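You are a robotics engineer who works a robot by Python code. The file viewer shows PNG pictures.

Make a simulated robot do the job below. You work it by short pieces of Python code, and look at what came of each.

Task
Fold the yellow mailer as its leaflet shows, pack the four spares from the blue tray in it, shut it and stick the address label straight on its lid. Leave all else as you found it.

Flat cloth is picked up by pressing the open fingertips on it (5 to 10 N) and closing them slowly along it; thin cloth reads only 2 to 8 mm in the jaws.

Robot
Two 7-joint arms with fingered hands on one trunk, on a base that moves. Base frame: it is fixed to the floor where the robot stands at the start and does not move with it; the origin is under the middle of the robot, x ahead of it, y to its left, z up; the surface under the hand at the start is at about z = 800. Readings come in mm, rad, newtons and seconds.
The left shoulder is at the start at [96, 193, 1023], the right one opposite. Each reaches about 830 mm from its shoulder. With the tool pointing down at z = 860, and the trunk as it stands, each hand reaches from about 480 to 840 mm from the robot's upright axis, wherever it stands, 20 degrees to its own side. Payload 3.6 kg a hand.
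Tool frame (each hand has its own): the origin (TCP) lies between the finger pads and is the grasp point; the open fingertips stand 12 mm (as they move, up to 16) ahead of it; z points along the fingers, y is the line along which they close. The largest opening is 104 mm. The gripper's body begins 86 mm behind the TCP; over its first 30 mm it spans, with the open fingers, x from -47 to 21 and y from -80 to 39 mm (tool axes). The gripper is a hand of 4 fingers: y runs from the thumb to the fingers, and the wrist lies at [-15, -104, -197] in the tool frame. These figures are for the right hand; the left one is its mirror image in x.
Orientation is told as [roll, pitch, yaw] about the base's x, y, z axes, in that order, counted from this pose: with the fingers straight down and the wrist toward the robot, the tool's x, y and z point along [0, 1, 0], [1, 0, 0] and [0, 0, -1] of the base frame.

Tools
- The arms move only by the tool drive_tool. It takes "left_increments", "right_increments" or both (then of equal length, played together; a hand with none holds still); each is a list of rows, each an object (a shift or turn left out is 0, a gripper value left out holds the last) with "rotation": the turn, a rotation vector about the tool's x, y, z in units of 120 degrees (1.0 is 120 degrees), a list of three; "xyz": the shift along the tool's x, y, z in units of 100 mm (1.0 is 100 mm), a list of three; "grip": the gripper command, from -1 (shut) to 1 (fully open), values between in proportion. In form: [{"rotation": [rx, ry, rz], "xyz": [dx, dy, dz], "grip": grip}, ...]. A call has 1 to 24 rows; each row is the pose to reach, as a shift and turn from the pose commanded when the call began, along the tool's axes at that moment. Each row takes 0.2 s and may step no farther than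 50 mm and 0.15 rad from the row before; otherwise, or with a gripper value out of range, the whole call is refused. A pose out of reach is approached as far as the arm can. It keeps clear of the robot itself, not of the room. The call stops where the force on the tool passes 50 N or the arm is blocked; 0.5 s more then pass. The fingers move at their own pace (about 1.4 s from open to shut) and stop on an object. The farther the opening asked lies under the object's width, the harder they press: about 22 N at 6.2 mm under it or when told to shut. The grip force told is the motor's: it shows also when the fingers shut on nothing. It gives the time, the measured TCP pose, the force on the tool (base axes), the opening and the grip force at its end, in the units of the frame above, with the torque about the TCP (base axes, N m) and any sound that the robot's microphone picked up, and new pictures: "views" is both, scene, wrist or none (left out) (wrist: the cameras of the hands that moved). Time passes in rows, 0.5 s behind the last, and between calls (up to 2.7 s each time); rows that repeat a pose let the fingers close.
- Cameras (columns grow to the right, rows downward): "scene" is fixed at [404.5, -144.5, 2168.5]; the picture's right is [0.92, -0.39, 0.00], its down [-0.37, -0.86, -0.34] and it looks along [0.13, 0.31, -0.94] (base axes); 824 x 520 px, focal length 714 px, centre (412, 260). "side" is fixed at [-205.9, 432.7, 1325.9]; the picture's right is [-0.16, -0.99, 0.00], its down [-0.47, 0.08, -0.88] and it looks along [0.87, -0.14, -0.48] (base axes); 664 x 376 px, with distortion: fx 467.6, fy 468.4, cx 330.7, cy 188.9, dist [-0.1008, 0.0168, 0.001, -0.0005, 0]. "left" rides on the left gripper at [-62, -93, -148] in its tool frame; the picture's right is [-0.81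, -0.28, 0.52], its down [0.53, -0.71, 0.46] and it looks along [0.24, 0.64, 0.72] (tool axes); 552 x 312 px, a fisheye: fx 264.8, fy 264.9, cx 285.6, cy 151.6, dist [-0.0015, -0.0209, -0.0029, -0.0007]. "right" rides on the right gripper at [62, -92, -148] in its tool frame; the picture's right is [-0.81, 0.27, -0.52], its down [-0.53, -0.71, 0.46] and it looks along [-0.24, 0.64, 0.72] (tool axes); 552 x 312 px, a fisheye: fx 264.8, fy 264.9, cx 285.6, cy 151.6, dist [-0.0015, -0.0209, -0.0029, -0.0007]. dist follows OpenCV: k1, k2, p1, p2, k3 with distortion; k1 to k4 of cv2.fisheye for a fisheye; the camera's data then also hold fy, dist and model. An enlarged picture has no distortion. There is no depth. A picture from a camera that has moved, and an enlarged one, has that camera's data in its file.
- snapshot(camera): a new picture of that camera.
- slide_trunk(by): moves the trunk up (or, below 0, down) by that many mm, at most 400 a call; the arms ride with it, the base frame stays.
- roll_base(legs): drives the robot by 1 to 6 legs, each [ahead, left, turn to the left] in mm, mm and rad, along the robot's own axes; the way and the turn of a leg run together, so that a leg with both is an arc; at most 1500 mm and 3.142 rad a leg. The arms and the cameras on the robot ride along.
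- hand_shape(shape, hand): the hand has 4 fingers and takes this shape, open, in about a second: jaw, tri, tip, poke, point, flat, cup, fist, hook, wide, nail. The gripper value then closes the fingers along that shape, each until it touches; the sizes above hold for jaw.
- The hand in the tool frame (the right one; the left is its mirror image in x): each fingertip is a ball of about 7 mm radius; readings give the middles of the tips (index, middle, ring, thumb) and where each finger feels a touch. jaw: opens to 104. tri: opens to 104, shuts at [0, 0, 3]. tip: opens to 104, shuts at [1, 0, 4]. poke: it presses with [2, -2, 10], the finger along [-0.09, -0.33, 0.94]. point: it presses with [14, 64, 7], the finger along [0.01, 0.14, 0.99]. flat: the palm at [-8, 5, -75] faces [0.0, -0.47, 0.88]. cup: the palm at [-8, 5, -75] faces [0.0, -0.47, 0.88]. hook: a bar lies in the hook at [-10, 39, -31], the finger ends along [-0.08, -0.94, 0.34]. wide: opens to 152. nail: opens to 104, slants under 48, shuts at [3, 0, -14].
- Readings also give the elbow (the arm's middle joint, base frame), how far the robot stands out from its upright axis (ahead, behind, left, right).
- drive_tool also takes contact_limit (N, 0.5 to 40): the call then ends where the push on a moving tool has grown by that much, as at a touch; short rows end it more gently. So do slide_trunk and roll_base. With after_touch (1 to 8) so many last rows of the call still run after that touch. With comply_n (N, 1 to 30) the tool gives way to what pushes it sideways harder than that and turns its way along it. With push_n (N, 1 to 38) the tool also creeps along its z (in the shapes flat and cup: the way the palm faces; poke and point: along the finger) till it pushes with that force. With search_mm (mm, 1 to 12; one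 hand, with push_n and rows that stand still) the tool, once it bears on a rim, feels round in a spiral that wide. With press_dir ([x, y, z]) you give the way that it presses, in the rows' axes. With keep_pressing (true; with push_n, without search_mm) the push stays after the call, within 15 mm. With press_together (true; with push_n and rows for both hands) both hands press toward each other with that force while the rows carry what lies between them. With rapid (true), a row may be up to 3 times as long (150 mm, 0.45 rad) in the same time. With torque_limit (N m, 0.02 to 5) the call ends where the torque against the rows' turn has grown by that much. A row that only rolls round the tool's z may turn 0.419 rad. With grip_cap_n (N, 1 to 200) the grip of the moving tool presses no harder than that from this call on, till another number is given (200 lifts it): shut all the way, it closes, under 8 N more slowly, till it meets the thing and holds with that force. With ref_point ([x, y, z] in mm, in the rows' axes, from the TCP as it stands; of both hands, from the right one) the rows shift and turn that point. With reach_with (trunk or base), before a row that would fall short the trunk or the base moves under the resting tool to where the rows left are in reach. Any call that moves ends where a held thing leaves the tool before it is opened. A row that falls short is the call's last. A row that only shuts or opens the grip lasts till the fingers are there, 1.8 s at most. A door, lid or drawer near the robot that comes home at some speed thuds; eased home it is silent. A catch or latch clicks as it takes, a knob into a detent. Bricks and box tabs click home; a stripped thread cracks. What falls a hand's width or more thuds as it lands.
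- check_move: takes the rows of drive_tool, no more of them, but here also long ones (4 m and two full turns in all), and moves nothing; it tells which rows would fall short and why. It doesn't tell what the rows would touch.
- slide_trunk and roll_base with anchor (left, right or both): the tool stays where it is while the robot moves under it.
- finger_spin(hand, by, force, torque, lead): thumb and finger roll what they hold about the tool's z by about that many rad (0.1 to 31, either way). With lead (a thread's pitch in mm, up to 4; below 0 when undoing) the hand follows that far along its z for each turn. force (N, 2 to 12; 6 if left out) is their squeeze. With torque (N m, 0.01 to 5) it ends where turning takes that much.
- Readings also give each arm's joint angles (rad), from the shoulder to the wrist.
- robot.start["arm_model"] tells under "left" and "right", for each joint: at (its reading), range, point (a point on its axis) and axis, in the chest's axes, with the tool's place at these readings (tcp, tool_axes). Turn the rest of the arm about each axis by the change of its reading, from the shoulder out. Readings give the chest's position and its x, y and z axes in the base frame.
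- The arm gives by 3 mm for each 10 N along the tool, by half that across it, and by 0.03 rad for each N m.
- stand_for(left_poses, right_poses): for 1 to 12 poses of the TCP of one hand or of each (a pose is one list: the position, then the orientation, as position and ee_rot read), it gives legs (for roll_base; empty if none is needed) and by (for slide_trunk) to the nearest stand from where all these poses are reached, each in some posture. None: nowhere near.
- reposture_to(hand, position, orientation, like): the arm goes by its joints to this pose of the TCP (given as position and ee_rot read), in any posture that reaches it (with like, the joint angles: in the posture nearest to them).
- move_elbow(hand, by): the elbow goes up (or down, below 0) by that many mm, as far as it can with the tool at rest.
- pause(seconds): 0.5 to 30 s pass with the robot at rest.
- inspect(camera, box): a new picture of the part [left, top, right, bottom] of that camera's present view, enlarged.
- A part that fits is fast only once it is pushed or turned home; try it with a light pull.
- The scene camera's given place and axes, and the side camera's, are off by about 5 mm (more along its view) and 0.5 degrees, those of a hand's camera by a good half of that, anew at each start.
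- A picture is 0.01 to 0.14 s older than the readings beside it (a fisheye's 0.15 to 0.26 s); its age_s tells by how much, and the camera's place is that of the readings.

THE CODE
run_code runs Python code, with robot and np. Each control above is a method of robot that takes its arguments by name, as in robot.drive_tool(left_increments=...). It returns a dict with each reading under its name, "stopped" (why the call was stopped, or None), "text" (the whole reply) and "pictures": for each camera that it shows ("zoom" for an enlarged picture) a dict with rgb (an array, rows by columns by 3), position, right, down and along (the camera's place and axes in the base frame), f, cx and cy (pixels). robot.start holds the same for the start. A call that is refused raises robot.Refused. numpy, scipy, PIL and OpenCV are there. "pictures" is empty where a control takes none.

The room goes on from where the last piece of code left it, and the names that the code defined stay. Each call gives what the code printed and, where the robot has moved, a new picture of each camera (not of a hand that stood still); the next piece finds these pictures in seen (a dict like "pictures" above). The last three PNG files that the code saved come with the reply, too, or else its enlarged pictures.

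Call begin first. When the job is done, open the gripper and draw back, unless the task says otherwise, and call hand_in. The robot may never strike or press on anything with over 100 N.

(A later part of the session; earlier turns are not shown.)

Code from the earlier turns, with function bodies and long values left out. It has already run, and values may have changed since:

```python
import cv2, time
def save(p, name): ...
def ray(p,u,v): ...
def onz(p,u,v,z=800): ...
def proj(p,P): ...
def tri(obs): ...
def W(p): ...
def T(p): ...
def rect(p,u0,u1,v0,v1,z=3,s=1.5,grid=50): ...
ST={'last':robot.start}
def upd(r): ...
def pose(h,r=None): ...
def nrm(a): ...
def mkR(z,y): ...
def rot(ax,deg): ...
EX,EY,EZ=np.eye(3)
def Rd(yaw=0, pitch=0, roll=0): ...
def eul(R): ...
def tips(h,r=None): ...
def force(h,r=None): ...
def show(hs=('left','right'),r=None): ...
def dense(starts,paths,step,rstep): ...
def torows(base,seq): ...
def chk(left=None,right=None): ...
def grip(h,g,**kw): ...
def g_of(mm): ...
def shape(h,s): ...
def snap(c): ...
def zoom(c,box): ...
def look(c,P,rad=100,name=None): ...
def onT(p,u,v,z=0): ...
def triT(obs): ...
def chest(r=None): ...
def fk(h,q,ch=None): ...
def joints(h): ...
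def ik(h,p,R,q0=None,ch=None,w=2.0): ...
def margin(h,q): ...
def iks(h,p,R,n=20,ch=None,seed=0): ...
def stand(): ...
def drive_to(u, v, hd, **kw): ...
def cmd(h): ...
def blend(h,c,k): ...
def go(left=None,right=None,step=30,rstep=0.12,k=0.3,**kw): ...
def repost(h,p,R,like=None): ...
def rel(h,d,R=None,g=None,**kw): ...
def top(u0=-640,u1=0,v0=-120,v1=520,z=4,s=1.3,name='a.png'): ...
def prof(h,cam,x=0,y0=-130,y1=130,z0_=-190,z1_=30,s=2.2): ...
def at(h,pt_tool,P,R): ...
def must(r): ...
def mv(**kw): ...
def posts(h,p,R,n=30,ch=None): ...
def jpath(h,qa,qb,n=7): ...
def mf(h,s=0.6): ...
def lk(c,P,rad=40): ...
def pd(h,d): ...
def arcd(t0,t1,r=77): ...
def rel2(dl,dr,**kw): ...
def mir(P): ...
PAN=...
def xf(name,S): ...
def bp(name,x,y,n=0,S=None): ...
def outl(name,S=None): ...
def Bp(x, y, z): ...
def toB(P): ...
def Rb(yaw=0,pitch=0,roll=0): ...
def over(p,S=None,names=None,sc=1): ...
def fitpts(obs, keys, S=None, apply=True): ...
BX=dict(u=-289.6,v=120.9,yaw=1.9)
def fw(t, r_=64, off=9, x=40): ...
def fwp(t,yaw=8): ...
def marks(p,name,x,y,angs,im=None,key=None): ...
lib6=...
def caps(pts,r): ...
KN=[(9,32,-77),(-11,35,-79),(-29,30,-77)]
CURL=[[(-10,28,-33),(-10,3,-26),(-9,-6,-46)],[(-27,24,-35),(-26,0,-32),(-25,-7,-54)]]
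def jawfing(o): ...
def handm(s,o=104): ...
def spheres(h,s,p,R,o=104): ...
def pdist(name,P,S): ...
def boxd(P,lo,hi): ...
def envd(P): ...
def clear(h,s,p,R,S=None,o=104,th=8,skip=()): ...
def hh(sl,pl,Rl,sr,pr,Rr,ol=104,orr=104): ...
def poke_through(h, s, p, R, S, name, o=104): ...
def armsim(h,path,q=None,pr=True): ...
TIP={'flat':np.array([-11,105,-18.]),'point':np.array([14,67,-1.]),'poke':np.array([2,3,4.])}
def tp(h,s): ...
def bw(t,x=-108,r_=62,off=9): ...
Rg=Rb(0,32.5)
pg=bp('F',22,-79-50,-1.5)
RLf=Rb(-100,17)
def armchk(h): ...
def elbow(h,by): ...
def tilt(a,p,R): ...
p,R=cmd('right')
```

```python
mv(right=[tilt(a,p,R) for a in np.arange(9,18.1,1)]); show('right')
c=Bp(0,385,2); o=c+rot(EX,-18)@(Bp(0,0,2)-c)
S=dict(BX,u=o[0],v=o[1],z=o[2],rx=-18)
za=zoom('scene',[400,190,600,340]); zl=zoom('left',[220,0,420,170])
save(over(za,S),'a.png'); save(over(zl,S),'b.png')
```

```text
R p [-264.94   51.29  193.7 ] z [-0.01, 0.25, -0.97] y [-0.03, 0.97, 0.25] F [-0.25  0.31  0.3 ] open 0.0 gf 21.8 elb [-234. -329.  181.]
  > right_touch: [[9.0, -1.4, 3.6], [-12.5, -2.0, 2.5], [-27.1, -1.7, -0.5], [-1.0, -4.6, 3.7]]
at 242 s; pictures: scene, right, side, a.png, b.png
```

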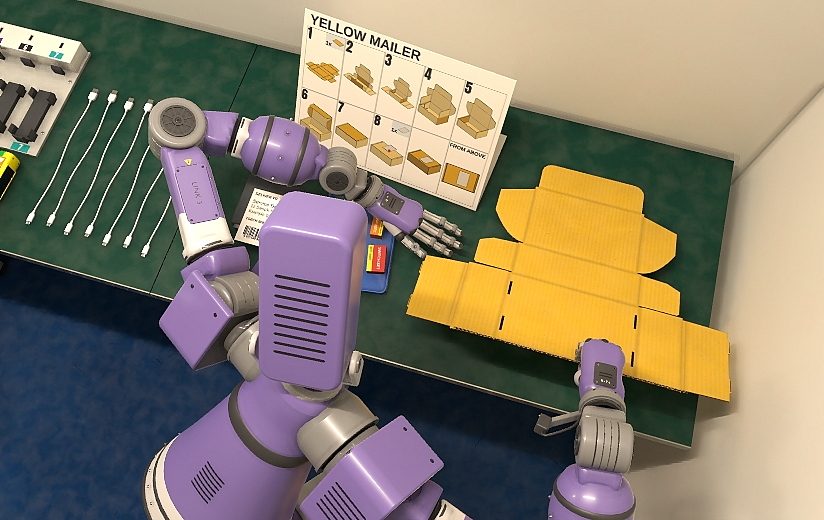

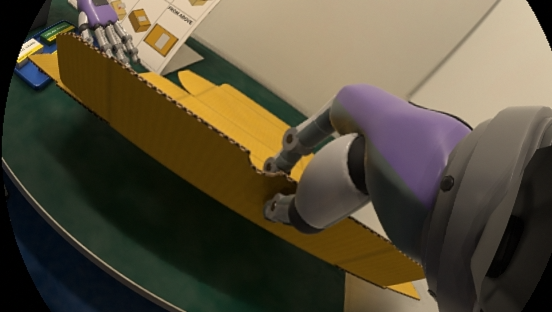

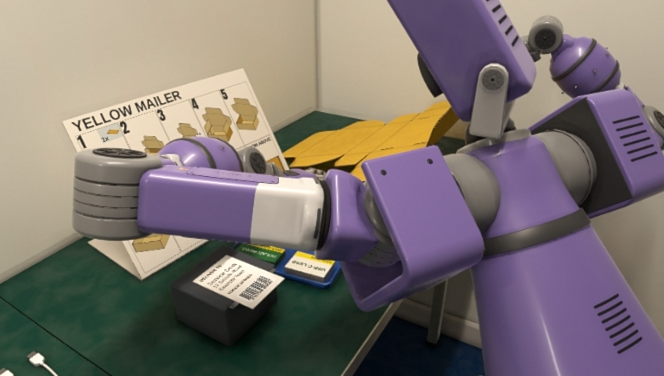

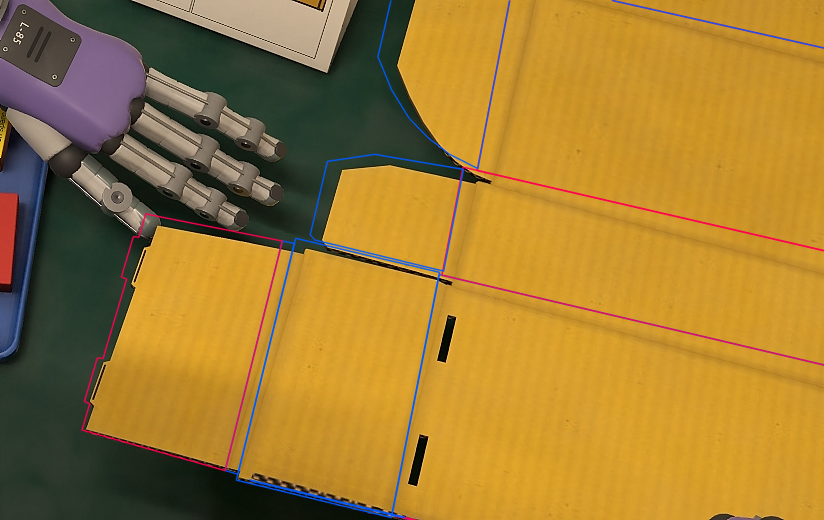

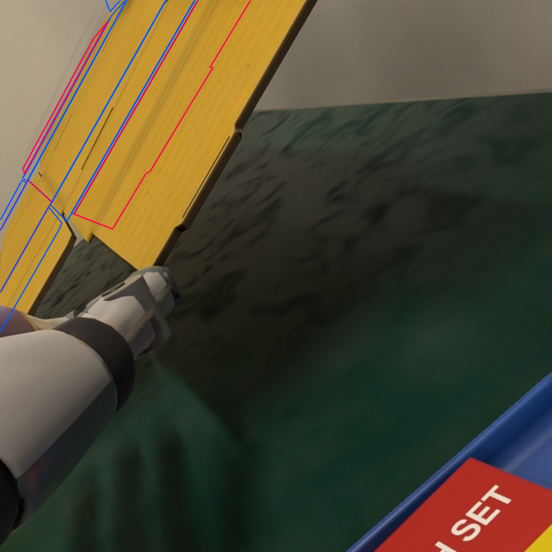

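```python
obs=[(za,'iL',-286,73.3,157,226),(za,'iL',-286,-73.3,90,430),(za,'oL',-203.3,80.7,304,250),(za,'eBL',-196.3,139.5,342,171),(za,'eBL',-171.3,152.5,389,165),(za,'dL',-182,226,398,67),(za,'base',-117.4,42.2,446,338),(za,'base',-117.4,-42.2,417,460),
(zl,'oL',-203.3,80.7,88,240),(zl,'eBL',-196,85.5,73,232),(zl,'iL',-289,27.5,183,226),(zl,'iL',-289,-27.5,237,130),(seen['scene'],'T',90,385.3,636,185),(seen['scene'],'T',-90,385.3,553,166),(seen['scene'],'base',117.4,42.2,635.5,322)]
S=fitpts(obs,['u','v','z','yaw','rx','ry','B','lid','oL','sL'],S,apply=False)
print(outl('eBL',S),outl('iL',S)[[0,1,-2,-1]],outl('dL',S)[[0,3,5]],bp('T',0,385,0,S))
ftl=np.array([11.2,104,-16.])
for x in (-225,-190,-160,-130,-105):
    p=at('left',ftl,Bp(x,138,10),RLf); print(x,clear('left','flat',p,RLf,S))
```

```text
{'u': -284.4, 'v': 141.5, 'z': 92.4, 'yaw': -1.3, 'rx': -6.3, 'ry': 2.0, 'B': -30.3, 'lid': 25.3, 'oL': -10.9, 'sL': 9.6} res mm [  8.4 -15.2   1.9   1.    7.8 -11.4   2.6  -1.4   1.5   2.9   2.5   0.5   3.8  -7.6  -1.1   1.7  -9.3  19.4 -15.2  15.8   8.6  -3.4  41.6 -22.4   2.3   7.7
   5.2  -3.9  -3.7  -1.6]
[[-403.46  225.7    86.22]
 [-475.39  228.12   88.36]
 [-478.38  230.54   86.74]
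 [-478.63  273.95   54.63]
 [-453.64  283.73   46.03]
 [-403.38  285.59   41.9 ]] [[-495.08   69.26   92.74]
 [-570.98   74.49   93.2 ]
 [-567.6   220.18   77.22]
 [-491.55  221.7    76.01]] [[-395.66  288.05   40.45]
 [-438.82  314.24   36.99]
 [-462.98  355.12   29.87]] [-278.03  506.12   -7.48]
-225 index-table:6 index-tray:20 middle-table:5 ring-table:6 thumb-table:5 thumb-tray:-13 palm-tray:7 wrist-tray:10
-190 index-table:6 middle-table:5 ring-table:6 thumb-table:5 thumb-tray:-4 palm-tray:12 wrist-tray:10
-160 index-table:6 middle-table:5 ring-table:6 thumb-table:5 thumb-tray:19 palm-tray:15 wrist-tray:10
-130 index-table:6 middle-table:5 ring-table:6 thumb-table:5 wrist-tray:11
-105 index-table:6 middle-eBL:-2 middle-table:5 ring-eBL:2 ring-table:6 thumb-table:5 palm-eBL:1
at 242 s; pictures: none, as the robot has not moved
```

```python
obs[10]=(zl,'iL',-286,56.5,183,226); obs[11]=(zl,'iL',-286,27,237,130)
S=fitpts(obs,['u','v','z','yaw','rx','ry','B','lid','oL','sL'],dict(BX,u=o[0],v=o[1],z=o[2],rx=-18),apply=False)
print(outl('eBL',S),outl('iL',S)[[0,1,-2,-1]],outl('dL',S)[[0,3,5]],bp('T',0,385,0,S))
for x in (-215,-190,-160,-130,-105):
    p=at('left',ftl,Bp(x,138,10),RLf); print(x,clear('left','flat',p,RLf,S))
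```

```text
{'u': -285.8, 'v': 133.9, 'z': 120.8, 'yaw': -0.5, 'rx': -21.3, 'ry': -0.9, 'B': 2.7, 'lid': 2.4, 'oL': -3.4, 'sL': -1.2} res mm [-0.2  2.4 -2.5  1.5  0.7  0.8 -0.4 -0.1  0.   0.2 -0.5 -0.6  0.2  0.3  0.3  0.2 -0.5 -0.  -1.8  4.1 -1.  -0.7 -0.2 -1.5  1.3  2.2 -0.4 -1.6  0.3 -1.3]
[[-406.12  210.65   89.47]
 [-478.11  211.41   88.25]
 [-481.09  214.16   87.29]
 [-481.02  265.36   70.12]
 [-455.93  277.63   66.35]
 [-405.6   281.29   65.8 ]] [[-496.09   61.04  140.74]
 [-571.74   62.22  132.83]
 [-570.63  198.83   79.64]
 [-494.93  203.98   85.09]] [[-397.89  284.13   65.01]
 [-441.42  308.74   57.3 ]
 [-466.15  348.19   45.55]] [-283.15  500.46    3.97]
-215 index-table:6 middle-table:5 ring-table:6 thumb-table:5 thumb-tray:-13 palm-tray:9 wrist-tray:10
-190 index-table:6 middle-table:5 ring-table:6 thumb-table:5 thumb-tray:-4 palm-tray:12 wrist-tray:10
-160 index-table:6 middle-table:5 ring-table:6 thumb-table:5 thumb-tray:19 palm-tray:15 wrist-tray:10
-130 index-table:6 middle-table:5 ring-table:6 thumb-table:5 wrist-tray:11
-105 index-table:6 middle-table:5 ring-table:6 thumb-table:5 palm-eBL:8
at 242 s; pictures: none, as the robot has not moved
```

```python
path=[(at('left',ftl,P,RLf),RLf) for P in ([-505,254,50],[-480,256,46],[-452,257,30],[-435,258,16],[-388,258,11])]
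for w in path: print(clear('left','flat',*w,S))
for w in path:
    mv(left=w,step=10,contact_limit=4); armchk('left')
show('left'); print(tips('left'))
```

```text
thumb-tray:18


wrist-tray:16
index-table:7 middle-eBL:7 middle-table:6 ring-table:7 thumb-table:6 palm-eBL:3
  arm left [ 2.75  1.19 -2.4   2.19  2.09 -0.32 -0.65] elb [-1018.   244.   266.] {'printer': 42}
  arm left [ 2.66  1.1  -2.3   2.14  2.04 -0.29 -0.55] elb [-994.  259.  265.] {'tray': 69, 'printer': 50}
  arm left [ 2.54  1.02 -2.2   2.08  1.94 -0.26 -0.46] elb [-965.  274.  252.] {'tray': 53, 'printer': 41}
  arm left [ 2.49  0.95 -2.2   2.03  1.92 -0.22 -0.44] elb [-945.  282.  248.] {'tray': 39, 'printer': 38}
  arm left [ 2.47  0.79 -2.2   1.93  1.9  -0.16 -0.34] elb [-896.  292.  254.] {'table': 67, 'tray': 35, 'leaflet': 65, 'printer': 65}
L p [-484.08  260.33  -35.7 ] z [0.29, -0.04, -0.96] y [0.95, -0.14, 0.29] F [-0.86 -0.05 -0.2 ] open 0.2 gf 0.0 elb [-896.  293.  255.]
  > right_touch: [[7.0, 0.0, 3.6], [-7.6, -1.9, 3.7], [-26.8, -1.7, 0.7], [0.9, -2.6, 2.7]]
[[-403.63  237.21   12.21]
 [-389.96  257.45    8.49]
 [-394.9   280.92   14.58]
 [-449.97  214.35   25.13]]
at 251 s; pictures: scene, left, side
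```

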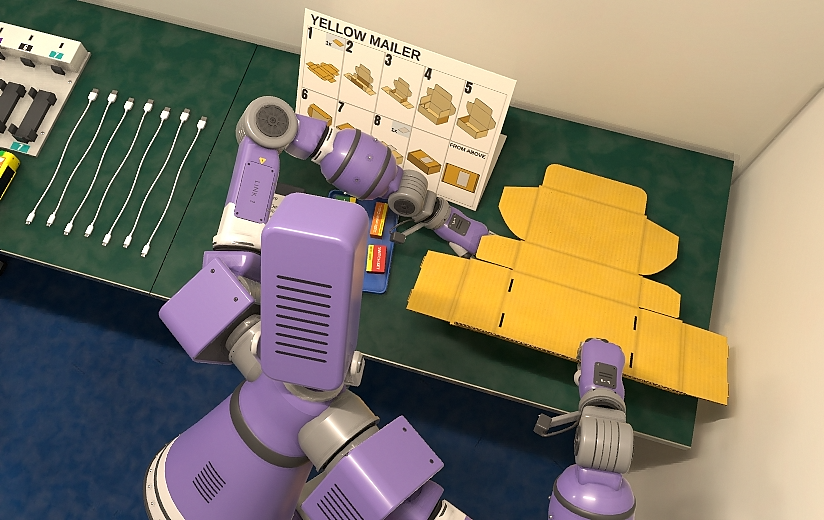

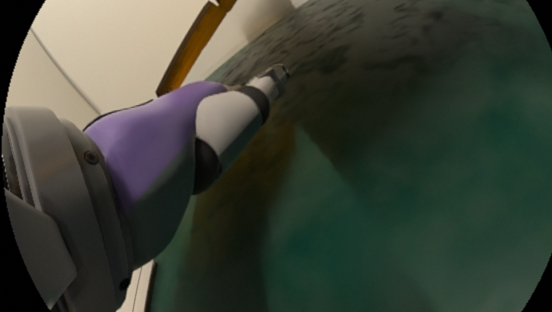

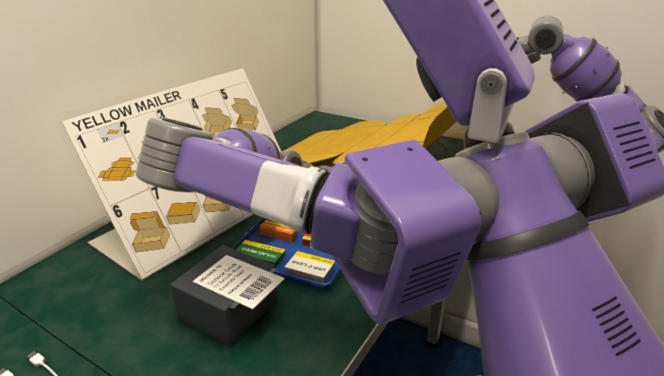

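```python
rel('left',[0,5,1])
p,R=pg,Rg
mv(right=[tilt(a,p,R) for a in np.arange(17,5.9,-1)]); show()
mv(right=[tilt(a,p,R) for a in np.arange(5.5,0.1,-0.5)]+[(p+[0,0,1],R)],contact_limit=6); show()
save(over(zoom('scene',[390,150,730,440])),'a.png')
```

```text
L p [-485.7   264.69  -35.5 ] z [0.29, -0.04, -0.96] y [0.95, -0.14, 0.29] F [ 0.08  0.06 -0.6 ] open 0.2 gf 0.0 elb [-900.  287.  251.]
R p [-265.29   23.39   94.7 ] z [-0.02, 0.45, -0.9] y [-0.03, 0.89, 0.45] F [-0.85 -0.7   0.  ] open 0.0 gf 21.8 elb [-314. -363.   32.]
  > left_touch: [-, [9.9, 38.3, -86.2], -, -]
  > right_touch: [[7.0, 0.8, 2.1], [-9.5, -0.8, 3.5], [-26.1, -3.4, -1.4], [-0.2, -3.0, 2.0]]
L p [-485.75  264.91  -35.7 ] z [0.29, -0.04, -0.96] y [0.95, -0.13, 0.29] F [ 0.54  0.44 -0.4 ] open 0.2 gf 0.1 elb [-901.  290.  249.]
R p [-262.79   14.47   43.9 ] z [-0.02, 0.54, -0.84] y [-0.03, 0.84, 0.54] F [-0.37 -0.18  0.4 ] open 0.0 gf 21.9 elb [-376. -372.  -14.]
  > left_touch: [-, [9.3, 49.0, -78.4], -, [-42.3, 55.8, -55.3]]
  > right_touch: [[6.5, 1.3, 4.6], [-10.2, -1.2, 4.3], [-26.3, -2.5, 0.3], [-0.5, -2.9, 1.7]]
at 257 s; pictures: scene, right, left, side, a.png
```

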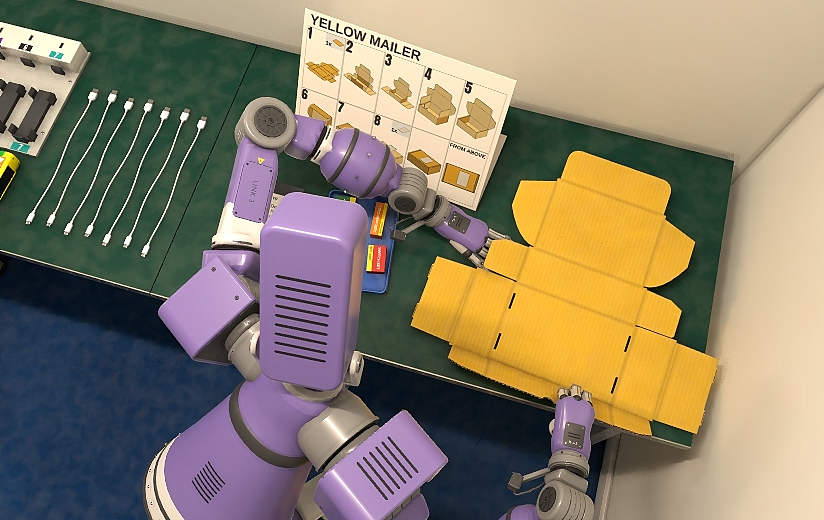

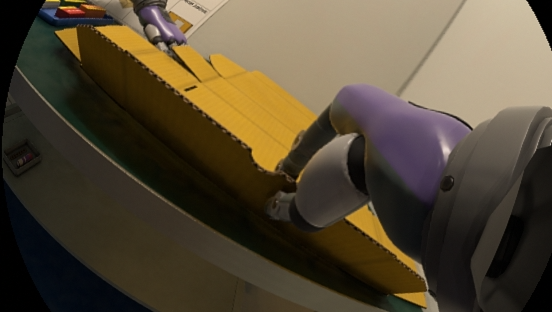

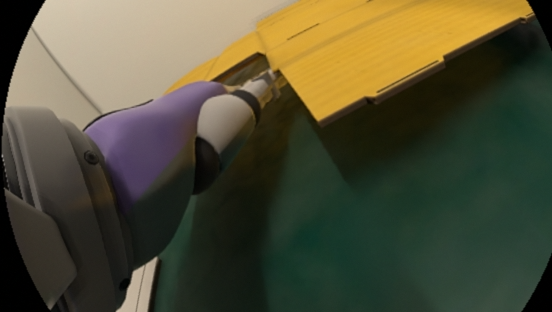

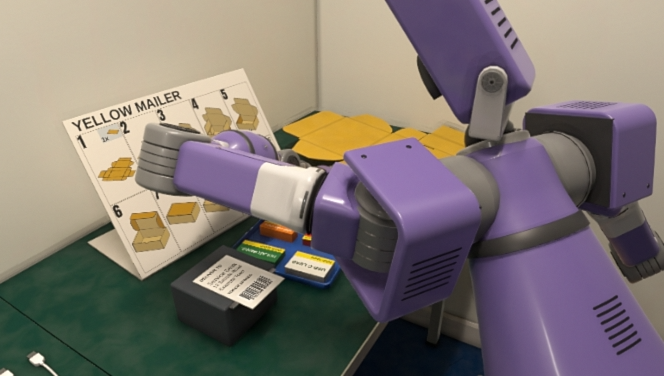

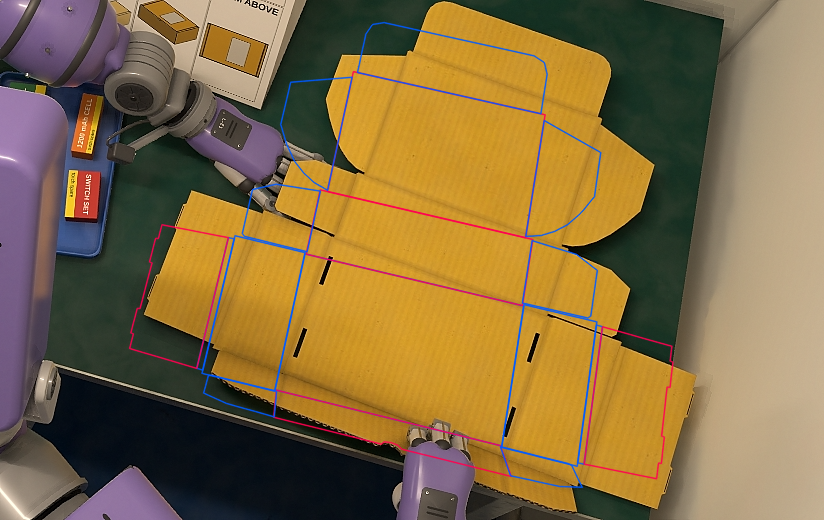

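```python
za=zoom('scene',[390,150,730,440]); zl=zoom('left',[150,0,552,200]); zr=zoom('right',[30,0,270,170])
obs=[(za,'base',-117.4,42.2,326,270),(za,'base',-117.4,-42.2,300,343),(za,'base',117.4,42.2,533,347),(za,'base',117.4,-42.2,511,421),
(za,'iL',-286,73.3,191,191),(za,'iL',-286,-73.3,145,315),(za,'iR',286,73.3,696,374),(za,'iR',286,-73.3,658,509),(za,'dL',-182,281.5,342,55),(za,'dL',-182,226,327,99),(za,'dR',182,281.5,654,166),(za,'dR',182,226,641,209),
(za,'lid',-113.3,313,407,51),(za,'lid',113.3,313,600,117),(za,'eBL',-196,85.5,276,208),(seen['left'],'iL',-286,73.3,318,121),(seen['left'],'iL',-286,56.5,366,98),(seen['left'],'iL',-286,27,440,58),(seen['right'],'base',-117.4,42.2,191,88),(seen['right'],'eFL',-196.3,-139.5,79,27),(seen['right'],'F',-10.5,-158,247,149)]
S=fitpts(obs,['u','v','z','yaw','rx','ry','B','lid','oL','oR','F','eBL'],dict(BX,rx=10,z=20),apply=False)
save(over(za,S),'a.png'); save(over(zl,S),'b.png'); save(over(zr,S),'c.png')
print(outl('base',S),outl('B',S)); print(pdist('B',tips('left'),S)[1])
```

```text
{'u': -277.0, 'v': 123.3, 'z': 20.6, 'yaw': -5.2, 'rx': 8.3, 'ry': 0.8, 'B': 5.2, 'lid': -10.8, 'oL': 2.0, 'oR': 1.6, 'F': 59.7, 'eBL': 22.0} res mm [-1.  -0.7 -1.2 -1.3 -0.  -0.9 -2.6 -0.1 -0.6 -2.  -2.4 -2.4  1.3  1.3 -1.  -0.9 -1.3  0.3 -2.2 -1.3  0.6 -1.4  0.7  1.   0.3  0.5  1.7  2.2  0.1 -1.3  0.9
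  0.   1.3 -0.7  1.   0.3  2.6  2.7 -3.8  0.8  9.   2.5]
[[-406.6    56.45   10.83]
 [-161.61   34.46    7.53]
 [-147.32  190.16   30.27]
 [-392.31  212.15   33.58]] [[-390.82  212.02   33.56]
 [-148.82  190.29   30.29]
 [-141.7   266.8    48.66]
 [-383.71  288.52   51.92]]
[[-138.41  102.11  -28.61]
 [-123.08  123.62  -29.61]
 [-133.51  145.45  -35.77]
 [-181.54   78.93   -8.31]]
at 257 s; pictures: a.png, b.png, c.png
```

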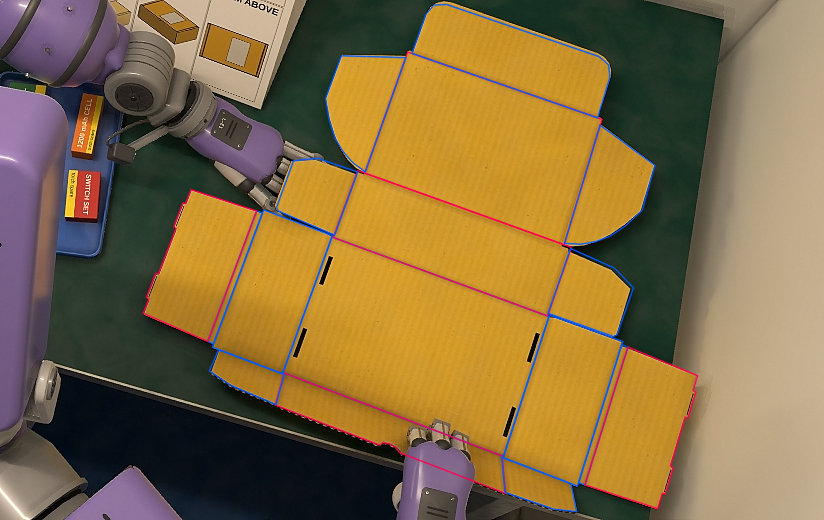

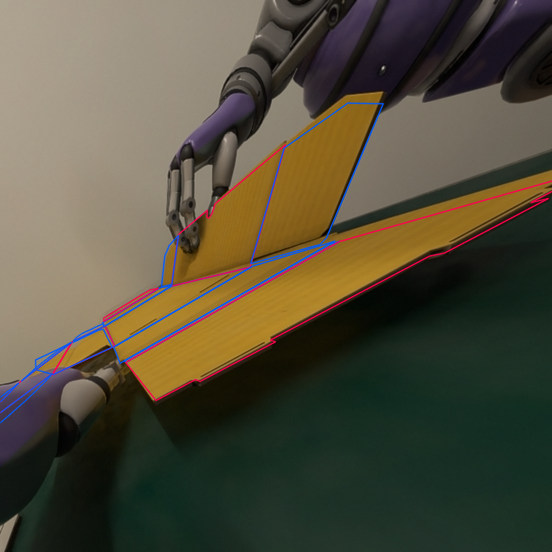

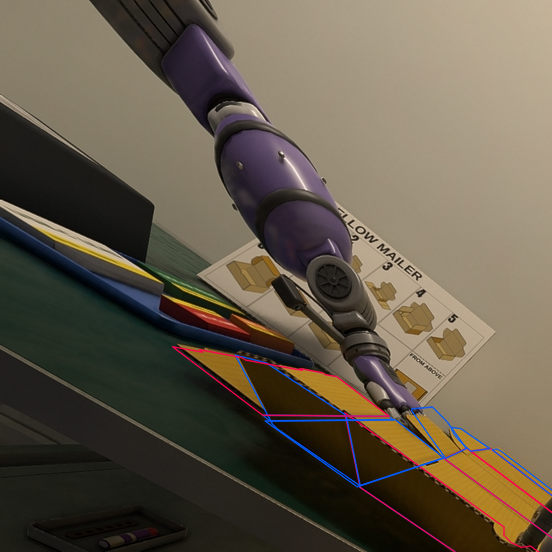

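```python
ftl=np.array(ST['last']['left_fingertips'][1]); print(ftl,tips('left')[1])
R2=Rd(-106,27)
w1=(at('left',ftl,[-388,266,34],R2),R2); w2=(at('left',ftl,[-362,264,38],R2),R2)
for w in (w1,w2): print(clear('left','flat',*w,S))
mv(left=w1,step=5,rstep=0.04,contact_limit=5); armchk('left')
mv(left=w2,step=5,contact_limit=5); armchk('left'); show()
save(over(zoom('scene',[390,150,730,440]),S),'a.png')
```

```text
[ 10.9 107.6 -20.6] [-388.14  262.26   15.15]
middle-B:7 middle-eBL:8 thumb-oL:4 thumb-table:7 wrist-tray:2 wrist-leaflet:14 cam-tray:7
index-B:-1 index-eBL:-1 middle-B:-1 middle-eBL:-1 ring-dL:5 thumb-oL:4 palm-eBL:8 wrist-tray:13 wrist-leaflet:15 cam-tray:18
  arm left [ 1.97  0.88 -1.6   1.74  2.26 -0.45 -1.02] elb [-922.  285.  159.] {'table': 42, 'tray': 10, 'leaflet': 14, 'printer': 2}
  arm left [ 1.98  0.81 -1.61  1.69  2.24 -0.43 -0.98] elb [-900.  289.  158.] {'table': 43, 'tray': 12, 'leaflet': 15, 'printer': 14}
L p [-447.87  276.06  -29.4 ] z [0.44, -0.12, -0.89] y [0.86, -0.24, 0.46] F [-0.11 -0.34 -2.  ] open 0.2 gf 0.1 elb [-900.  290.  158.]
R p [-262.49   14.58   44.  ] z [-0.01, 0.54, -0.84] y [-0.02, 0.84, 0.54] F [0.84 0.55 0.5 ] open 0.0 gf 21.7 elb [-376. -372.  -14.]
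  > left_touch: [-, [8.7, 77.7, -57.8], -, -]
  > right_touch: [[6.1, 0.9, 4.5], [-9.8, -0.9, 4.0], [-26.9, -4.0, -0.4], [-0.1, -2.6, 1.6]]
at 260 s; pictures: scene, left, side, a.png
```

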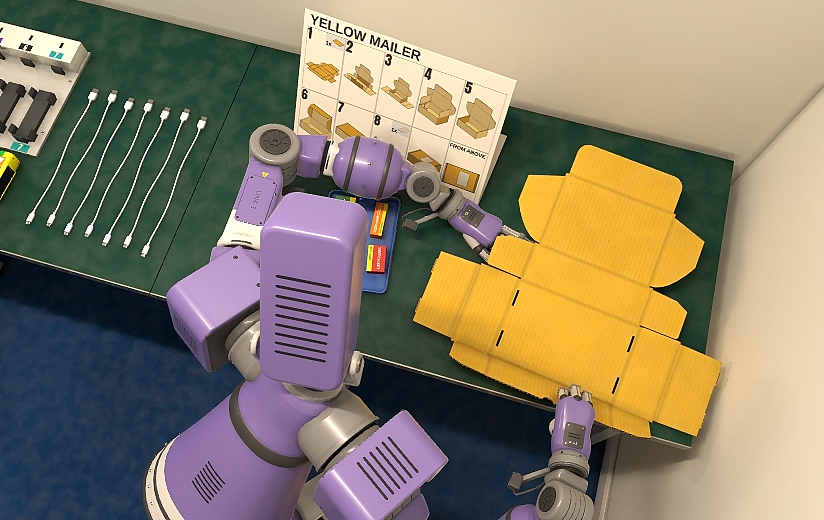

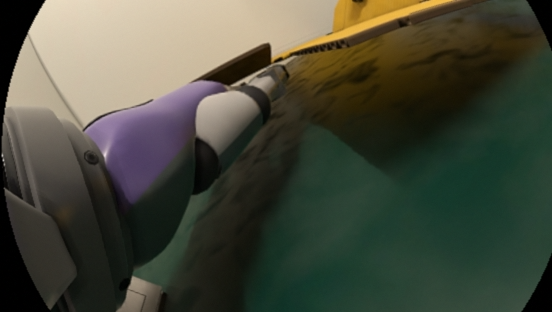

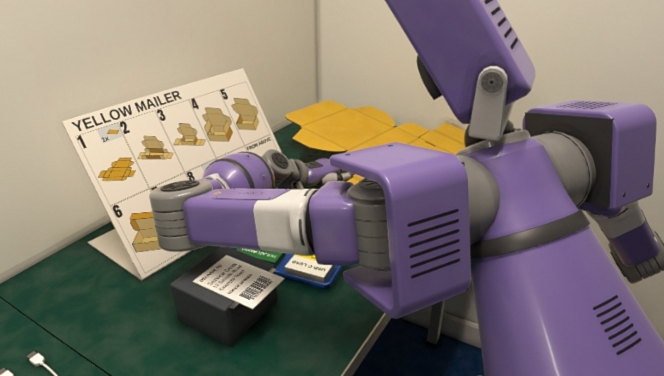

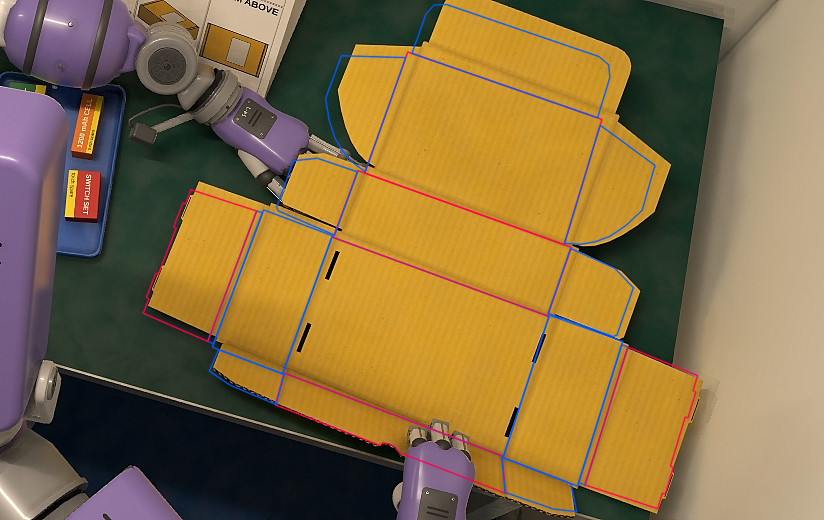

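```python
elbow('left',70)
r=rel('right',[0,0,-10],step=2,contact_limit=2); show('right')
r=grip('right',g_of(45))
p,R=cmd('right'); mv(right=(p-R[:,2]*55,R),step=12)
mv(right=(Bp(10,-90,150),Rb(-5,15))); show()
za=zoom('scene',[390,150,730,440]); save(over(za,S),'a.png')
```

```text
arm left [ 2.2   0.77 -1.93  1.69  2.74 -0.32 -1.36] elb [-886.  295.  203.] {'table': 43, 'tray': 12, 'leaflet': 16, 'printer': 40}
STOPPED: stopped in row 4 (right hand): the force on the tool changed by as much as was asked; the commanded pose now lies on the row's line, as far along as the tool got
R p [-262.85   14.55   41.6 ] z [-0.01, 0.54, -0.84] y [-0.03, 0.84, 0.54] F [0.74 0.99 0.4 ] open 0.0 gf 22.0 elb [-375. -375.  -16.]
  > left_touch: [-, [8.9, 77.7, -58.7], -, -]
  > right_touch: [[6.3, 1.0, 3.9], [-12.8, -0.8, 4.6], [-26.8, -4.2, 0.5], [-0.8, -3.1, 1.7]]
L p [-447.52  276.09  -29.7 ] z [0.44, -0.12, -0.89] y [0.86, -0.24, 0.46] F [-0.25  0.31 -0.3 ] open 0.2 gf 0.0 elb [-885.  295.  201.]
R p [-278.06   29.88  150.9 ] z [0.01, 0.26, -0.97] y [0.05, 0.97, 0.26] F [ 0.3  -0.53  0.2 ] open 44.6 gf 0.0 elb [-258. -377.  177.]
  > left_touch: [-, [11.6, 78.2, -58.4], -, -]
at 267 s; pictures: scene, right, side, a.png
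```

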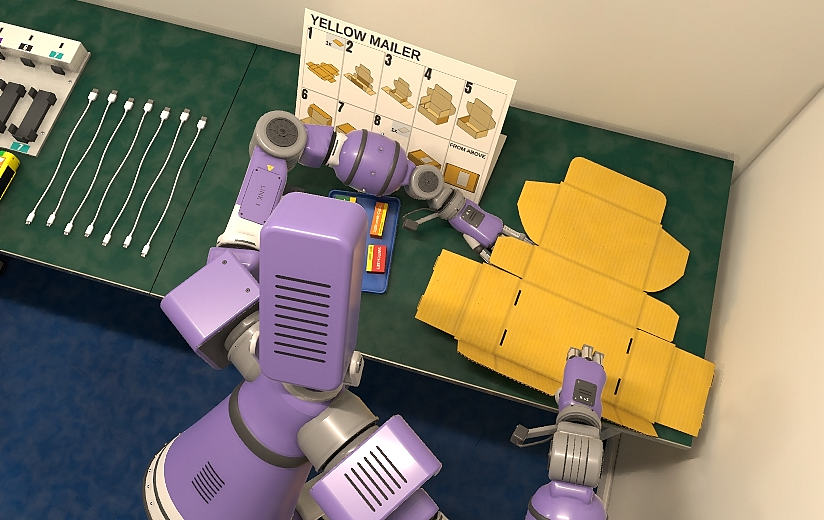

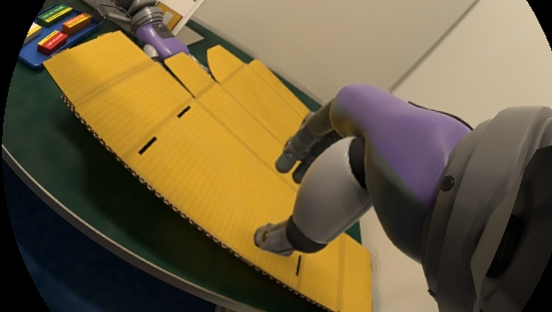

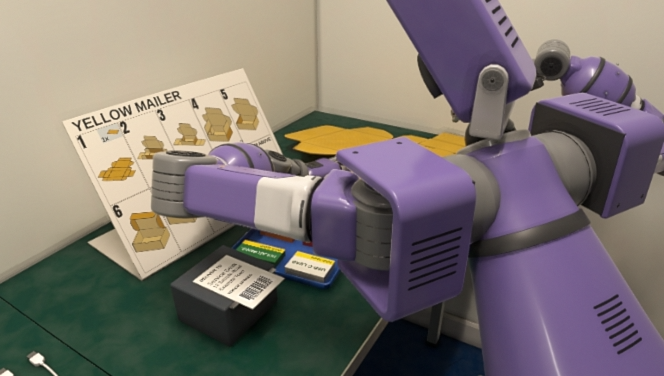

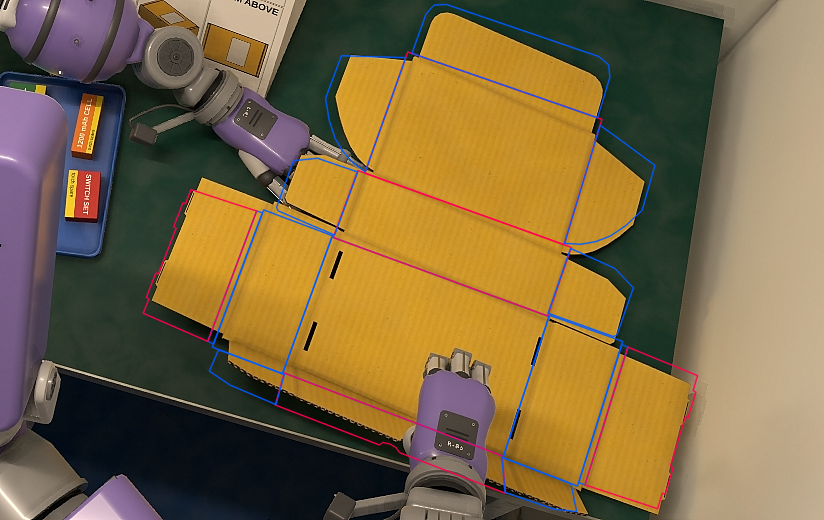

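```python
zr=seen['right']; zl=snap('left')
obs=[(za,'base',-117.4,42.2,336,265),(za,'base',-117.4,-42.2,310,336),(za,'base',117.4,42.2,537,351),(za,'base',117.4,-42.2,515,424),
(za,'iL',-286,73.3,202,178),(za,'iL',-286,-73.3,151,299),(za,'iR',286,73.3,692,383),(za,'iR',286,-73.3,659,514),(za,'dL',-182,281.5,351,57),(za,'dL',-182,226,336,97),(za,'dR',182,281.5,644,181),
(za,'lid',-113.3,313,413,55),(za,'lid',113.3,313,597,134),(za,'eBL',-196,85.5,286,198),(zr,'base',-117.4,42.2,184,112),(zr,'base',-117.4,-42.2,148,146),(zr,'base',117.4,-42.2,298,266),(zr,'iL',-286,73.3,119,31),(zr,'iL',-286,-73.3,43,63),(zr,'eBL',-196,85.5,165,60),(zr,'dL',-182,281.5,219,45)]
S=fitpts(obs,['u','v','z','yaw','rx','ry','B','lid','oL','oR','eBL'],S,apply=False)
print(outl('base',S),outl('oL',S)); print(pdist('B',tips('left'),S)[1], pdist('oL',tips('left'),S)[1][3],tips('left')[3])
save(over(zoom('right',[100,0,240,130]),S),'a.png'); save(over(zoom('scene',[450,215,540,285]),S),'b.png')
```

```text
{'u': -271.9, 'v': 121.4, 'z': 38.0, 'yaw': -5.7, 'rx': -0.3, 'ry': 8.9, 'B': -3.9, 'lid': 5.0, 'oL': 0.5, 'oR': 5.9, 'eBL': 8.3} res mm [-1.3 -1.1 -1.3 -0.5 -2.6 -0.4 -2.4 -0.3 -1.2 -2.5 -0.5 -0.8  0.1  0.4 -0.  -0.6 -1.  -3.4 -2.3 -1.2 -1.4  1.3  1.5 -0.2 -2.1  0.1 -1.7 -1.7  2.9  3.4  2.
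  4.5  8.6  3.9  0.4 -0.6 -2.9  1.   1.6  1.1  2.1  0.5]
[[-400.6    54.9    57.49]
 [-158.81   30.6    19.28]
 [-143.13  187.82   18.53]
 [-384.92  212.12   56.75]] [[-400.75   53.41   57.5 ]
 [-479.58   61.14   70.7 ]
 [-463.56  221.74   69.94]
 [-384.77  213.61   56.74]]
[[-117.2   114.64  -22.32]
 [-102.32  133.33  -16.21]
 [-108.68  156.81  -14.23]
 [-166.73   93.6   -24.98]] [-166.49   91.88  -26.31] [-430.65  229.53   37.89]
at 267 s; pictures: a.png, b.png
```

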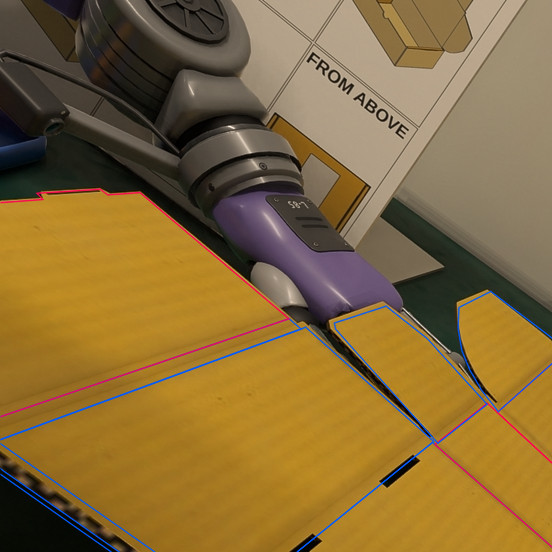

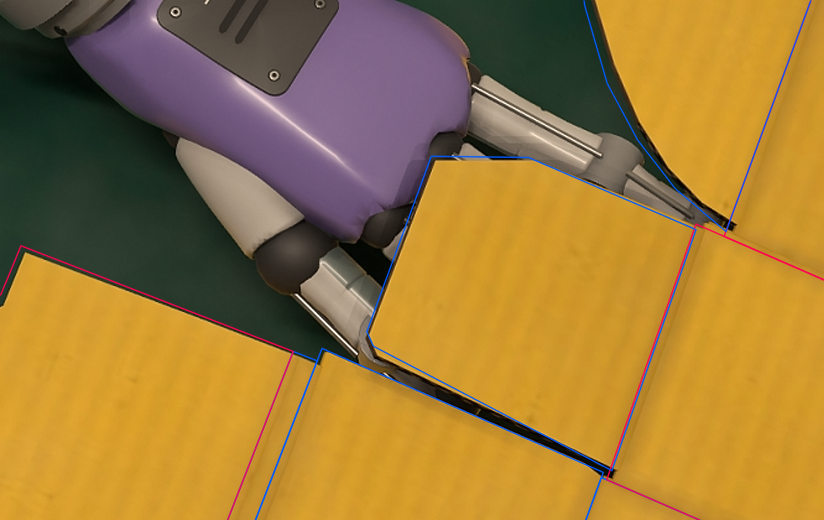

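```python
BX.update(u=-272,v=121,yaw=-5.7,F=58)
for y in (-25,-35,-45):
  for pit in (10,20,30):
    R=Rb(0,pit); p=at('right',TIP['poke'],Bp(0,y,10),R)
    print(y,pit,clear('right','poke',p,R,dict(BX,B=124,lid=5),th=15,skip=('base',)))
```

```text
-25 10 index-lid:8 index-table:3 middle-lid:4 ring-lid:9 palm-lid:6
-25 20 index-table:3 middle-lid:15
-25 30 index-table:3 thumb-F:6 palm-F:5 wrist-F:9
-35 10 index-table:3 middle-lid:12 palm-lid:14
-35 20 index-table:3 thumb-F:8
-35 30 index-table:3 thumb-F:-3 palm-F:6
-45 10 index-table:3 thumb-F:11
-45 20 index-table:3 thumb-F:-1
-45 30 index-table:3 thumb-F:-11 palm-F:7
at 267 s; pictures: none, as the robot has not moved
```

```python
shape('right','poke')
RH=Rb(0,17)
mv(right=(at('right',TIP['poke'],Bp(-5,-33,70),RH),RH))
r=go(right=(at('right',TIP['poke'],Bp(-5,-33,4),RH),RH),step=3,contact_limit=16); show()
print(tips('right')[0])
za=zoom('scene',[390,120,730,440]); save(over(za,dict(BX,B=45)),'a.png')
```

```text
STOPPED: stopped in row 21 (right hand): the force on the tool changed by as much as was asked; the commanded pose now lies on the row's line, as far along as the tool got
L p [-447.84  277.76  -30.8 ] z [0.43, -0.12, -0.89] y [0.86, -0.24, 0.45] F [ 0.85  1.34 -1.9 ] open 0.2 gf 0.1 elb [-887.  293.  205.]
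R p [-277.     87.27   24.  ] z [0.03, 0.3, -0.95] y [0.09, 0.95, 0.3] F [ 1.25 -3.11  6.3 ] open 0.1 gf 0.0 elb [-243. -351.  260.]
  > left_touch: [-, [8.1, 80.7, -58.7], -, [-48.0, 61.2, -44.0]]
  > right_touch: [[5.1, 2.4, 10.8], -, -, -]
[-279.41   87.38   20.4 ]
at 275 s; pictures: scene, right, side, a.png
```

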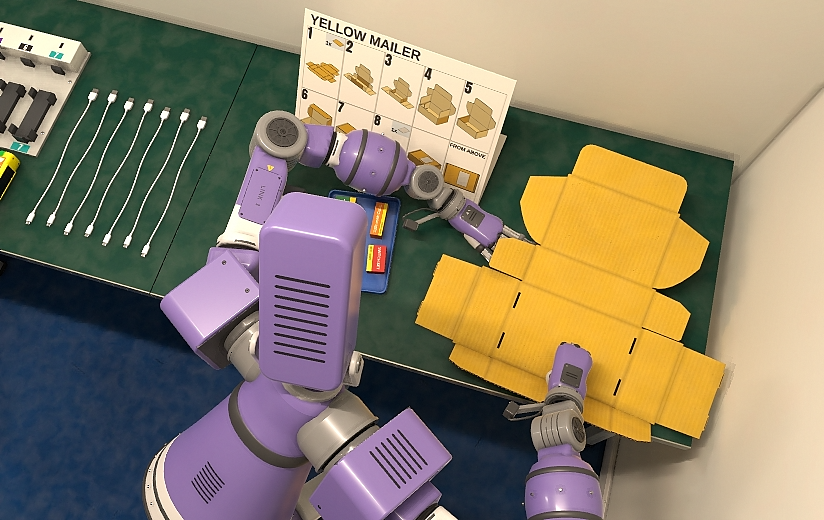

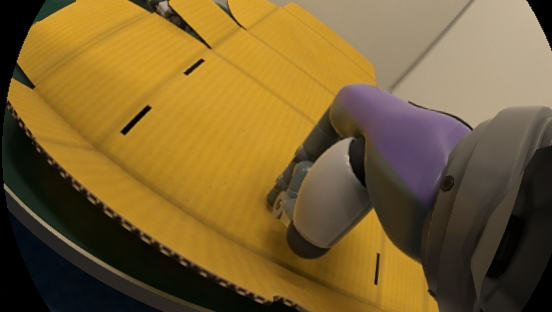

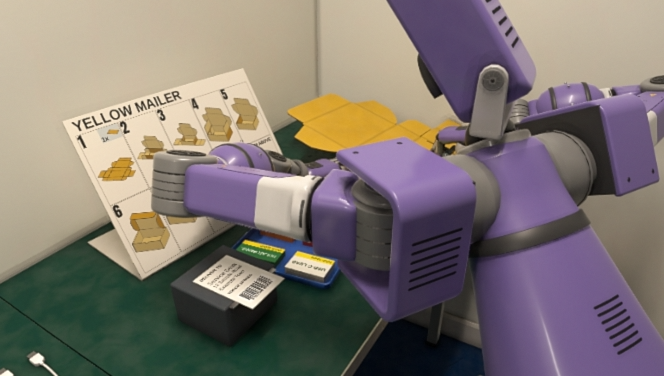

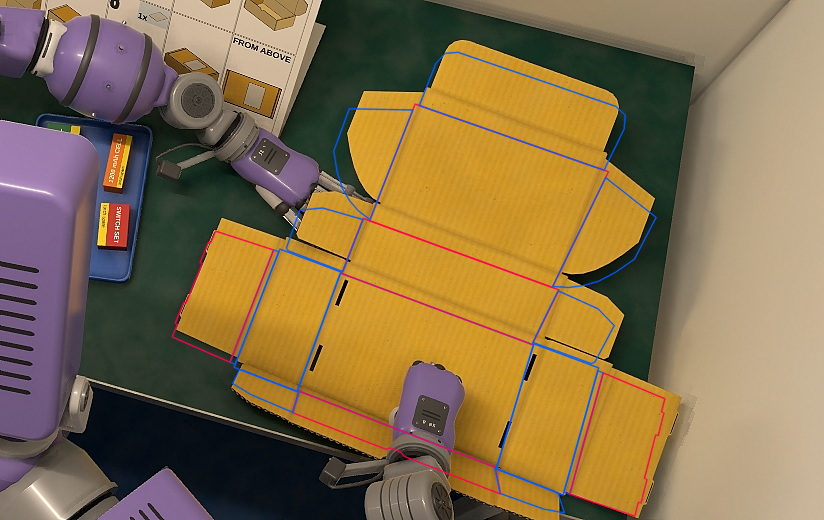

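```python
r=rel('left',[2,7,0],step=2); show('left')
for i in range(2):
    r=rel('right',[0,0,0],push_n=20,press_dir=pd('right',[0,0,-1]),keep_pressing=True); r=upd(robot.pause(seconds=1)); show()
print(tips('right')[0])
za=zoom('scene',[390,120,730,440]); save(over(za,dict(BX,B=45)),'a.png')
```

```text
L p [-446.13  284.84  -31.3 ] z [0.43, -0.12, -0.89] y [0.86, -0.24, 0.45] F [ 0.06 -0.08 -1.2 ] open 0.2 gf 0.0 elb [-886.  294.  190.]
  > left_touch: [-, [9.3, 78.5, -57.5], -, [-50.0, 58.3, -44.1]]
  > right_touch: [[5.0, 6.3, 10.7], -, -, -]
L p [-446.18  283.63  -31.5 ] z [0.43, -0.12, -0.89] y [0.86, -0.24, 0.45] F [-2.5   1.32 -5.6 ] open 0.2 gf 0.1 elb [-884.  297.  191.]
R p [-280.2    87.88   17.5 ] z [0.03, 0.31, -0.95] y [0.09, 0.95, 0.31] F [ 1.86 -6.87 20.8 ] open 0.1 gf 0.2 elb [-243. -347.  254.]
  > left_touch: [-, [7.6, 98.0, -37.6], -, [-43.3, 61.7, -51.6]]
  > right_touch: [[5.6, 6.0, 10.9], -, -, -]
L p [-446.99  284.78  -31.4 ] z [0.43, -0.12, -0.89] y [0.86, -0.24, 0.45] F [-1.14  1.39 -5.9 ] open 0.2 gf 0.1 elb [-886.  293.  194.]
R p [-280.25   87.46   17.6 ] z [0.03, 0.31, -0.95] y [0.09, 0.95, 0.31] F [ 2.26 -7.83 18.4 ] open 0.1 gf 0.0 elb [-243. -351.  253.]
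  > left_touch: [-, [8.4, 99.3, -38.9], -, [-46.7, 63.1, -47.9]]
  > right_touch: [[5.2, 7.1, 10.9], -, -, -]
[-281.1    92.19   15.01]
at 281 s; pictures: scene, right, left, side, a.png
```

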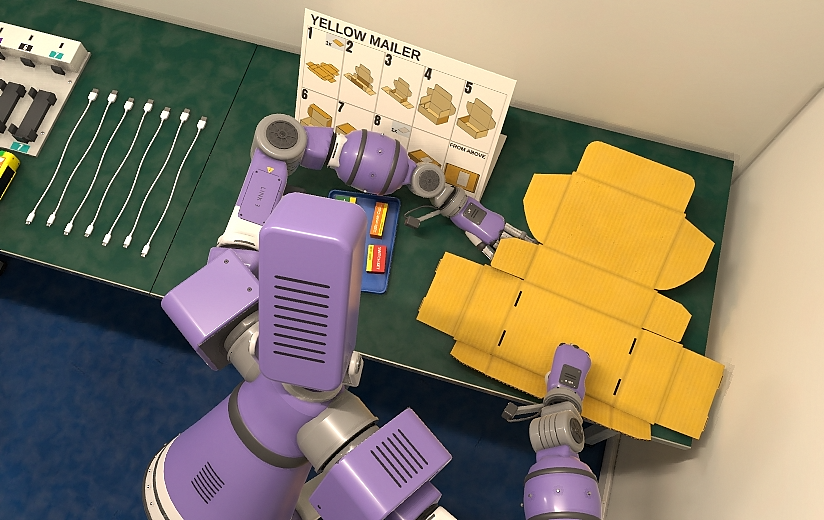

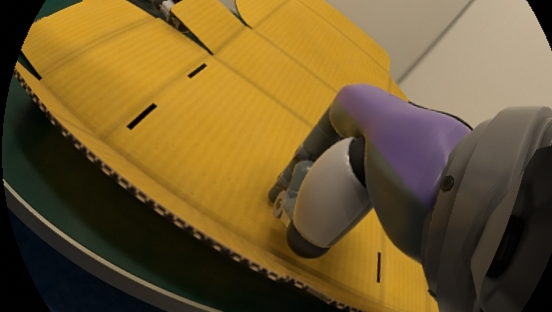

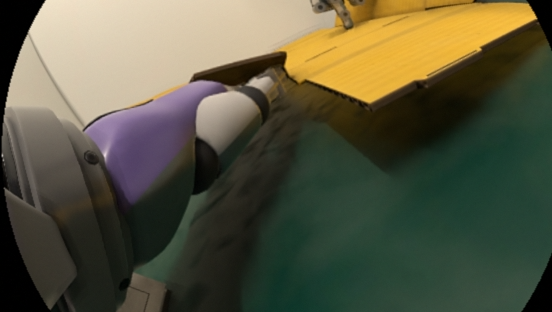

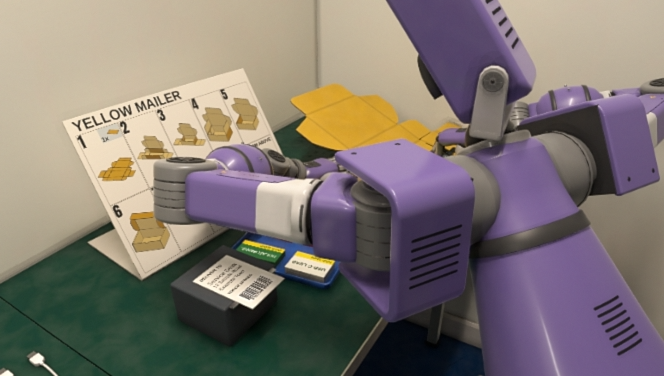

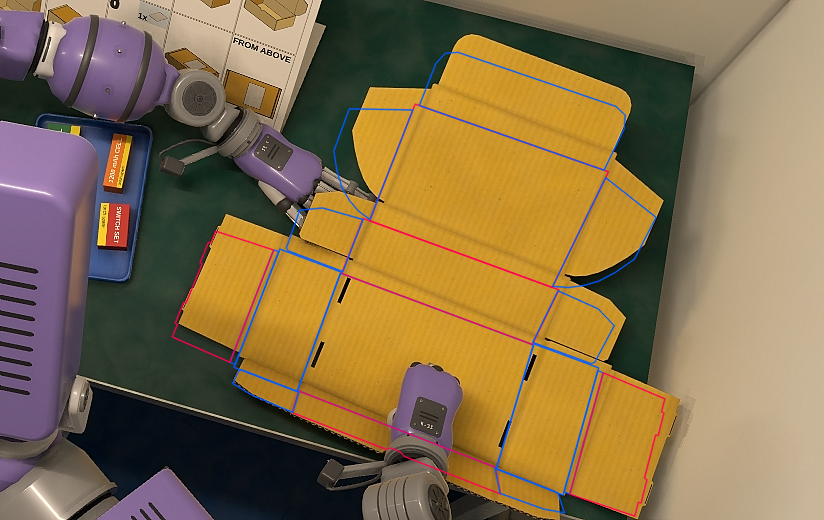

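```python
r=rel('right',[0,-3,0],push_n=32,press_dir=pd('right',[0,0,-1]),keep_pressing=True); r=upd(robot.pause(seconds=1.5)); show()
print(tips('right')[0],tips('left'))
za=zoom('scene',[390,120,730,440]); save(over(za,dict(BX,B=45)),'a.png')
```

```text
L p [-447.28  284.67  -32.7 ] z [0.43, -0.12, -0.9] y [0.86, -0.24, 0.44] F [-2.92  2.78 -8.9 ] open 95.8 gf 0.1 elb [-882.  294.  194.]
R p [-280.12   86.66   17.2 ] z [0.03, 0.32, -0.95] y [0.09, 0.94, 0.32] F [ 4.69 -8.44 33.2 ] open 0.1 gf 0.0 elb [-247. -353.  248.]
  > left_touch: [[-16.0, 98.8, -29.2], [7.0, 102.0, -38.8], -, -]
  > right_touch: [[4.3, 7.5, 11.2], -, -, -]
[-281.73   91.88   14.15] [[-379.45  253.15   29.54]
 [-360.87  271.04   35.01]
 [-364.41  296.2    32.47]
 [-428.75  237.52   34.93]]
at 283 s; pictures: scene, left, side, a.png
```

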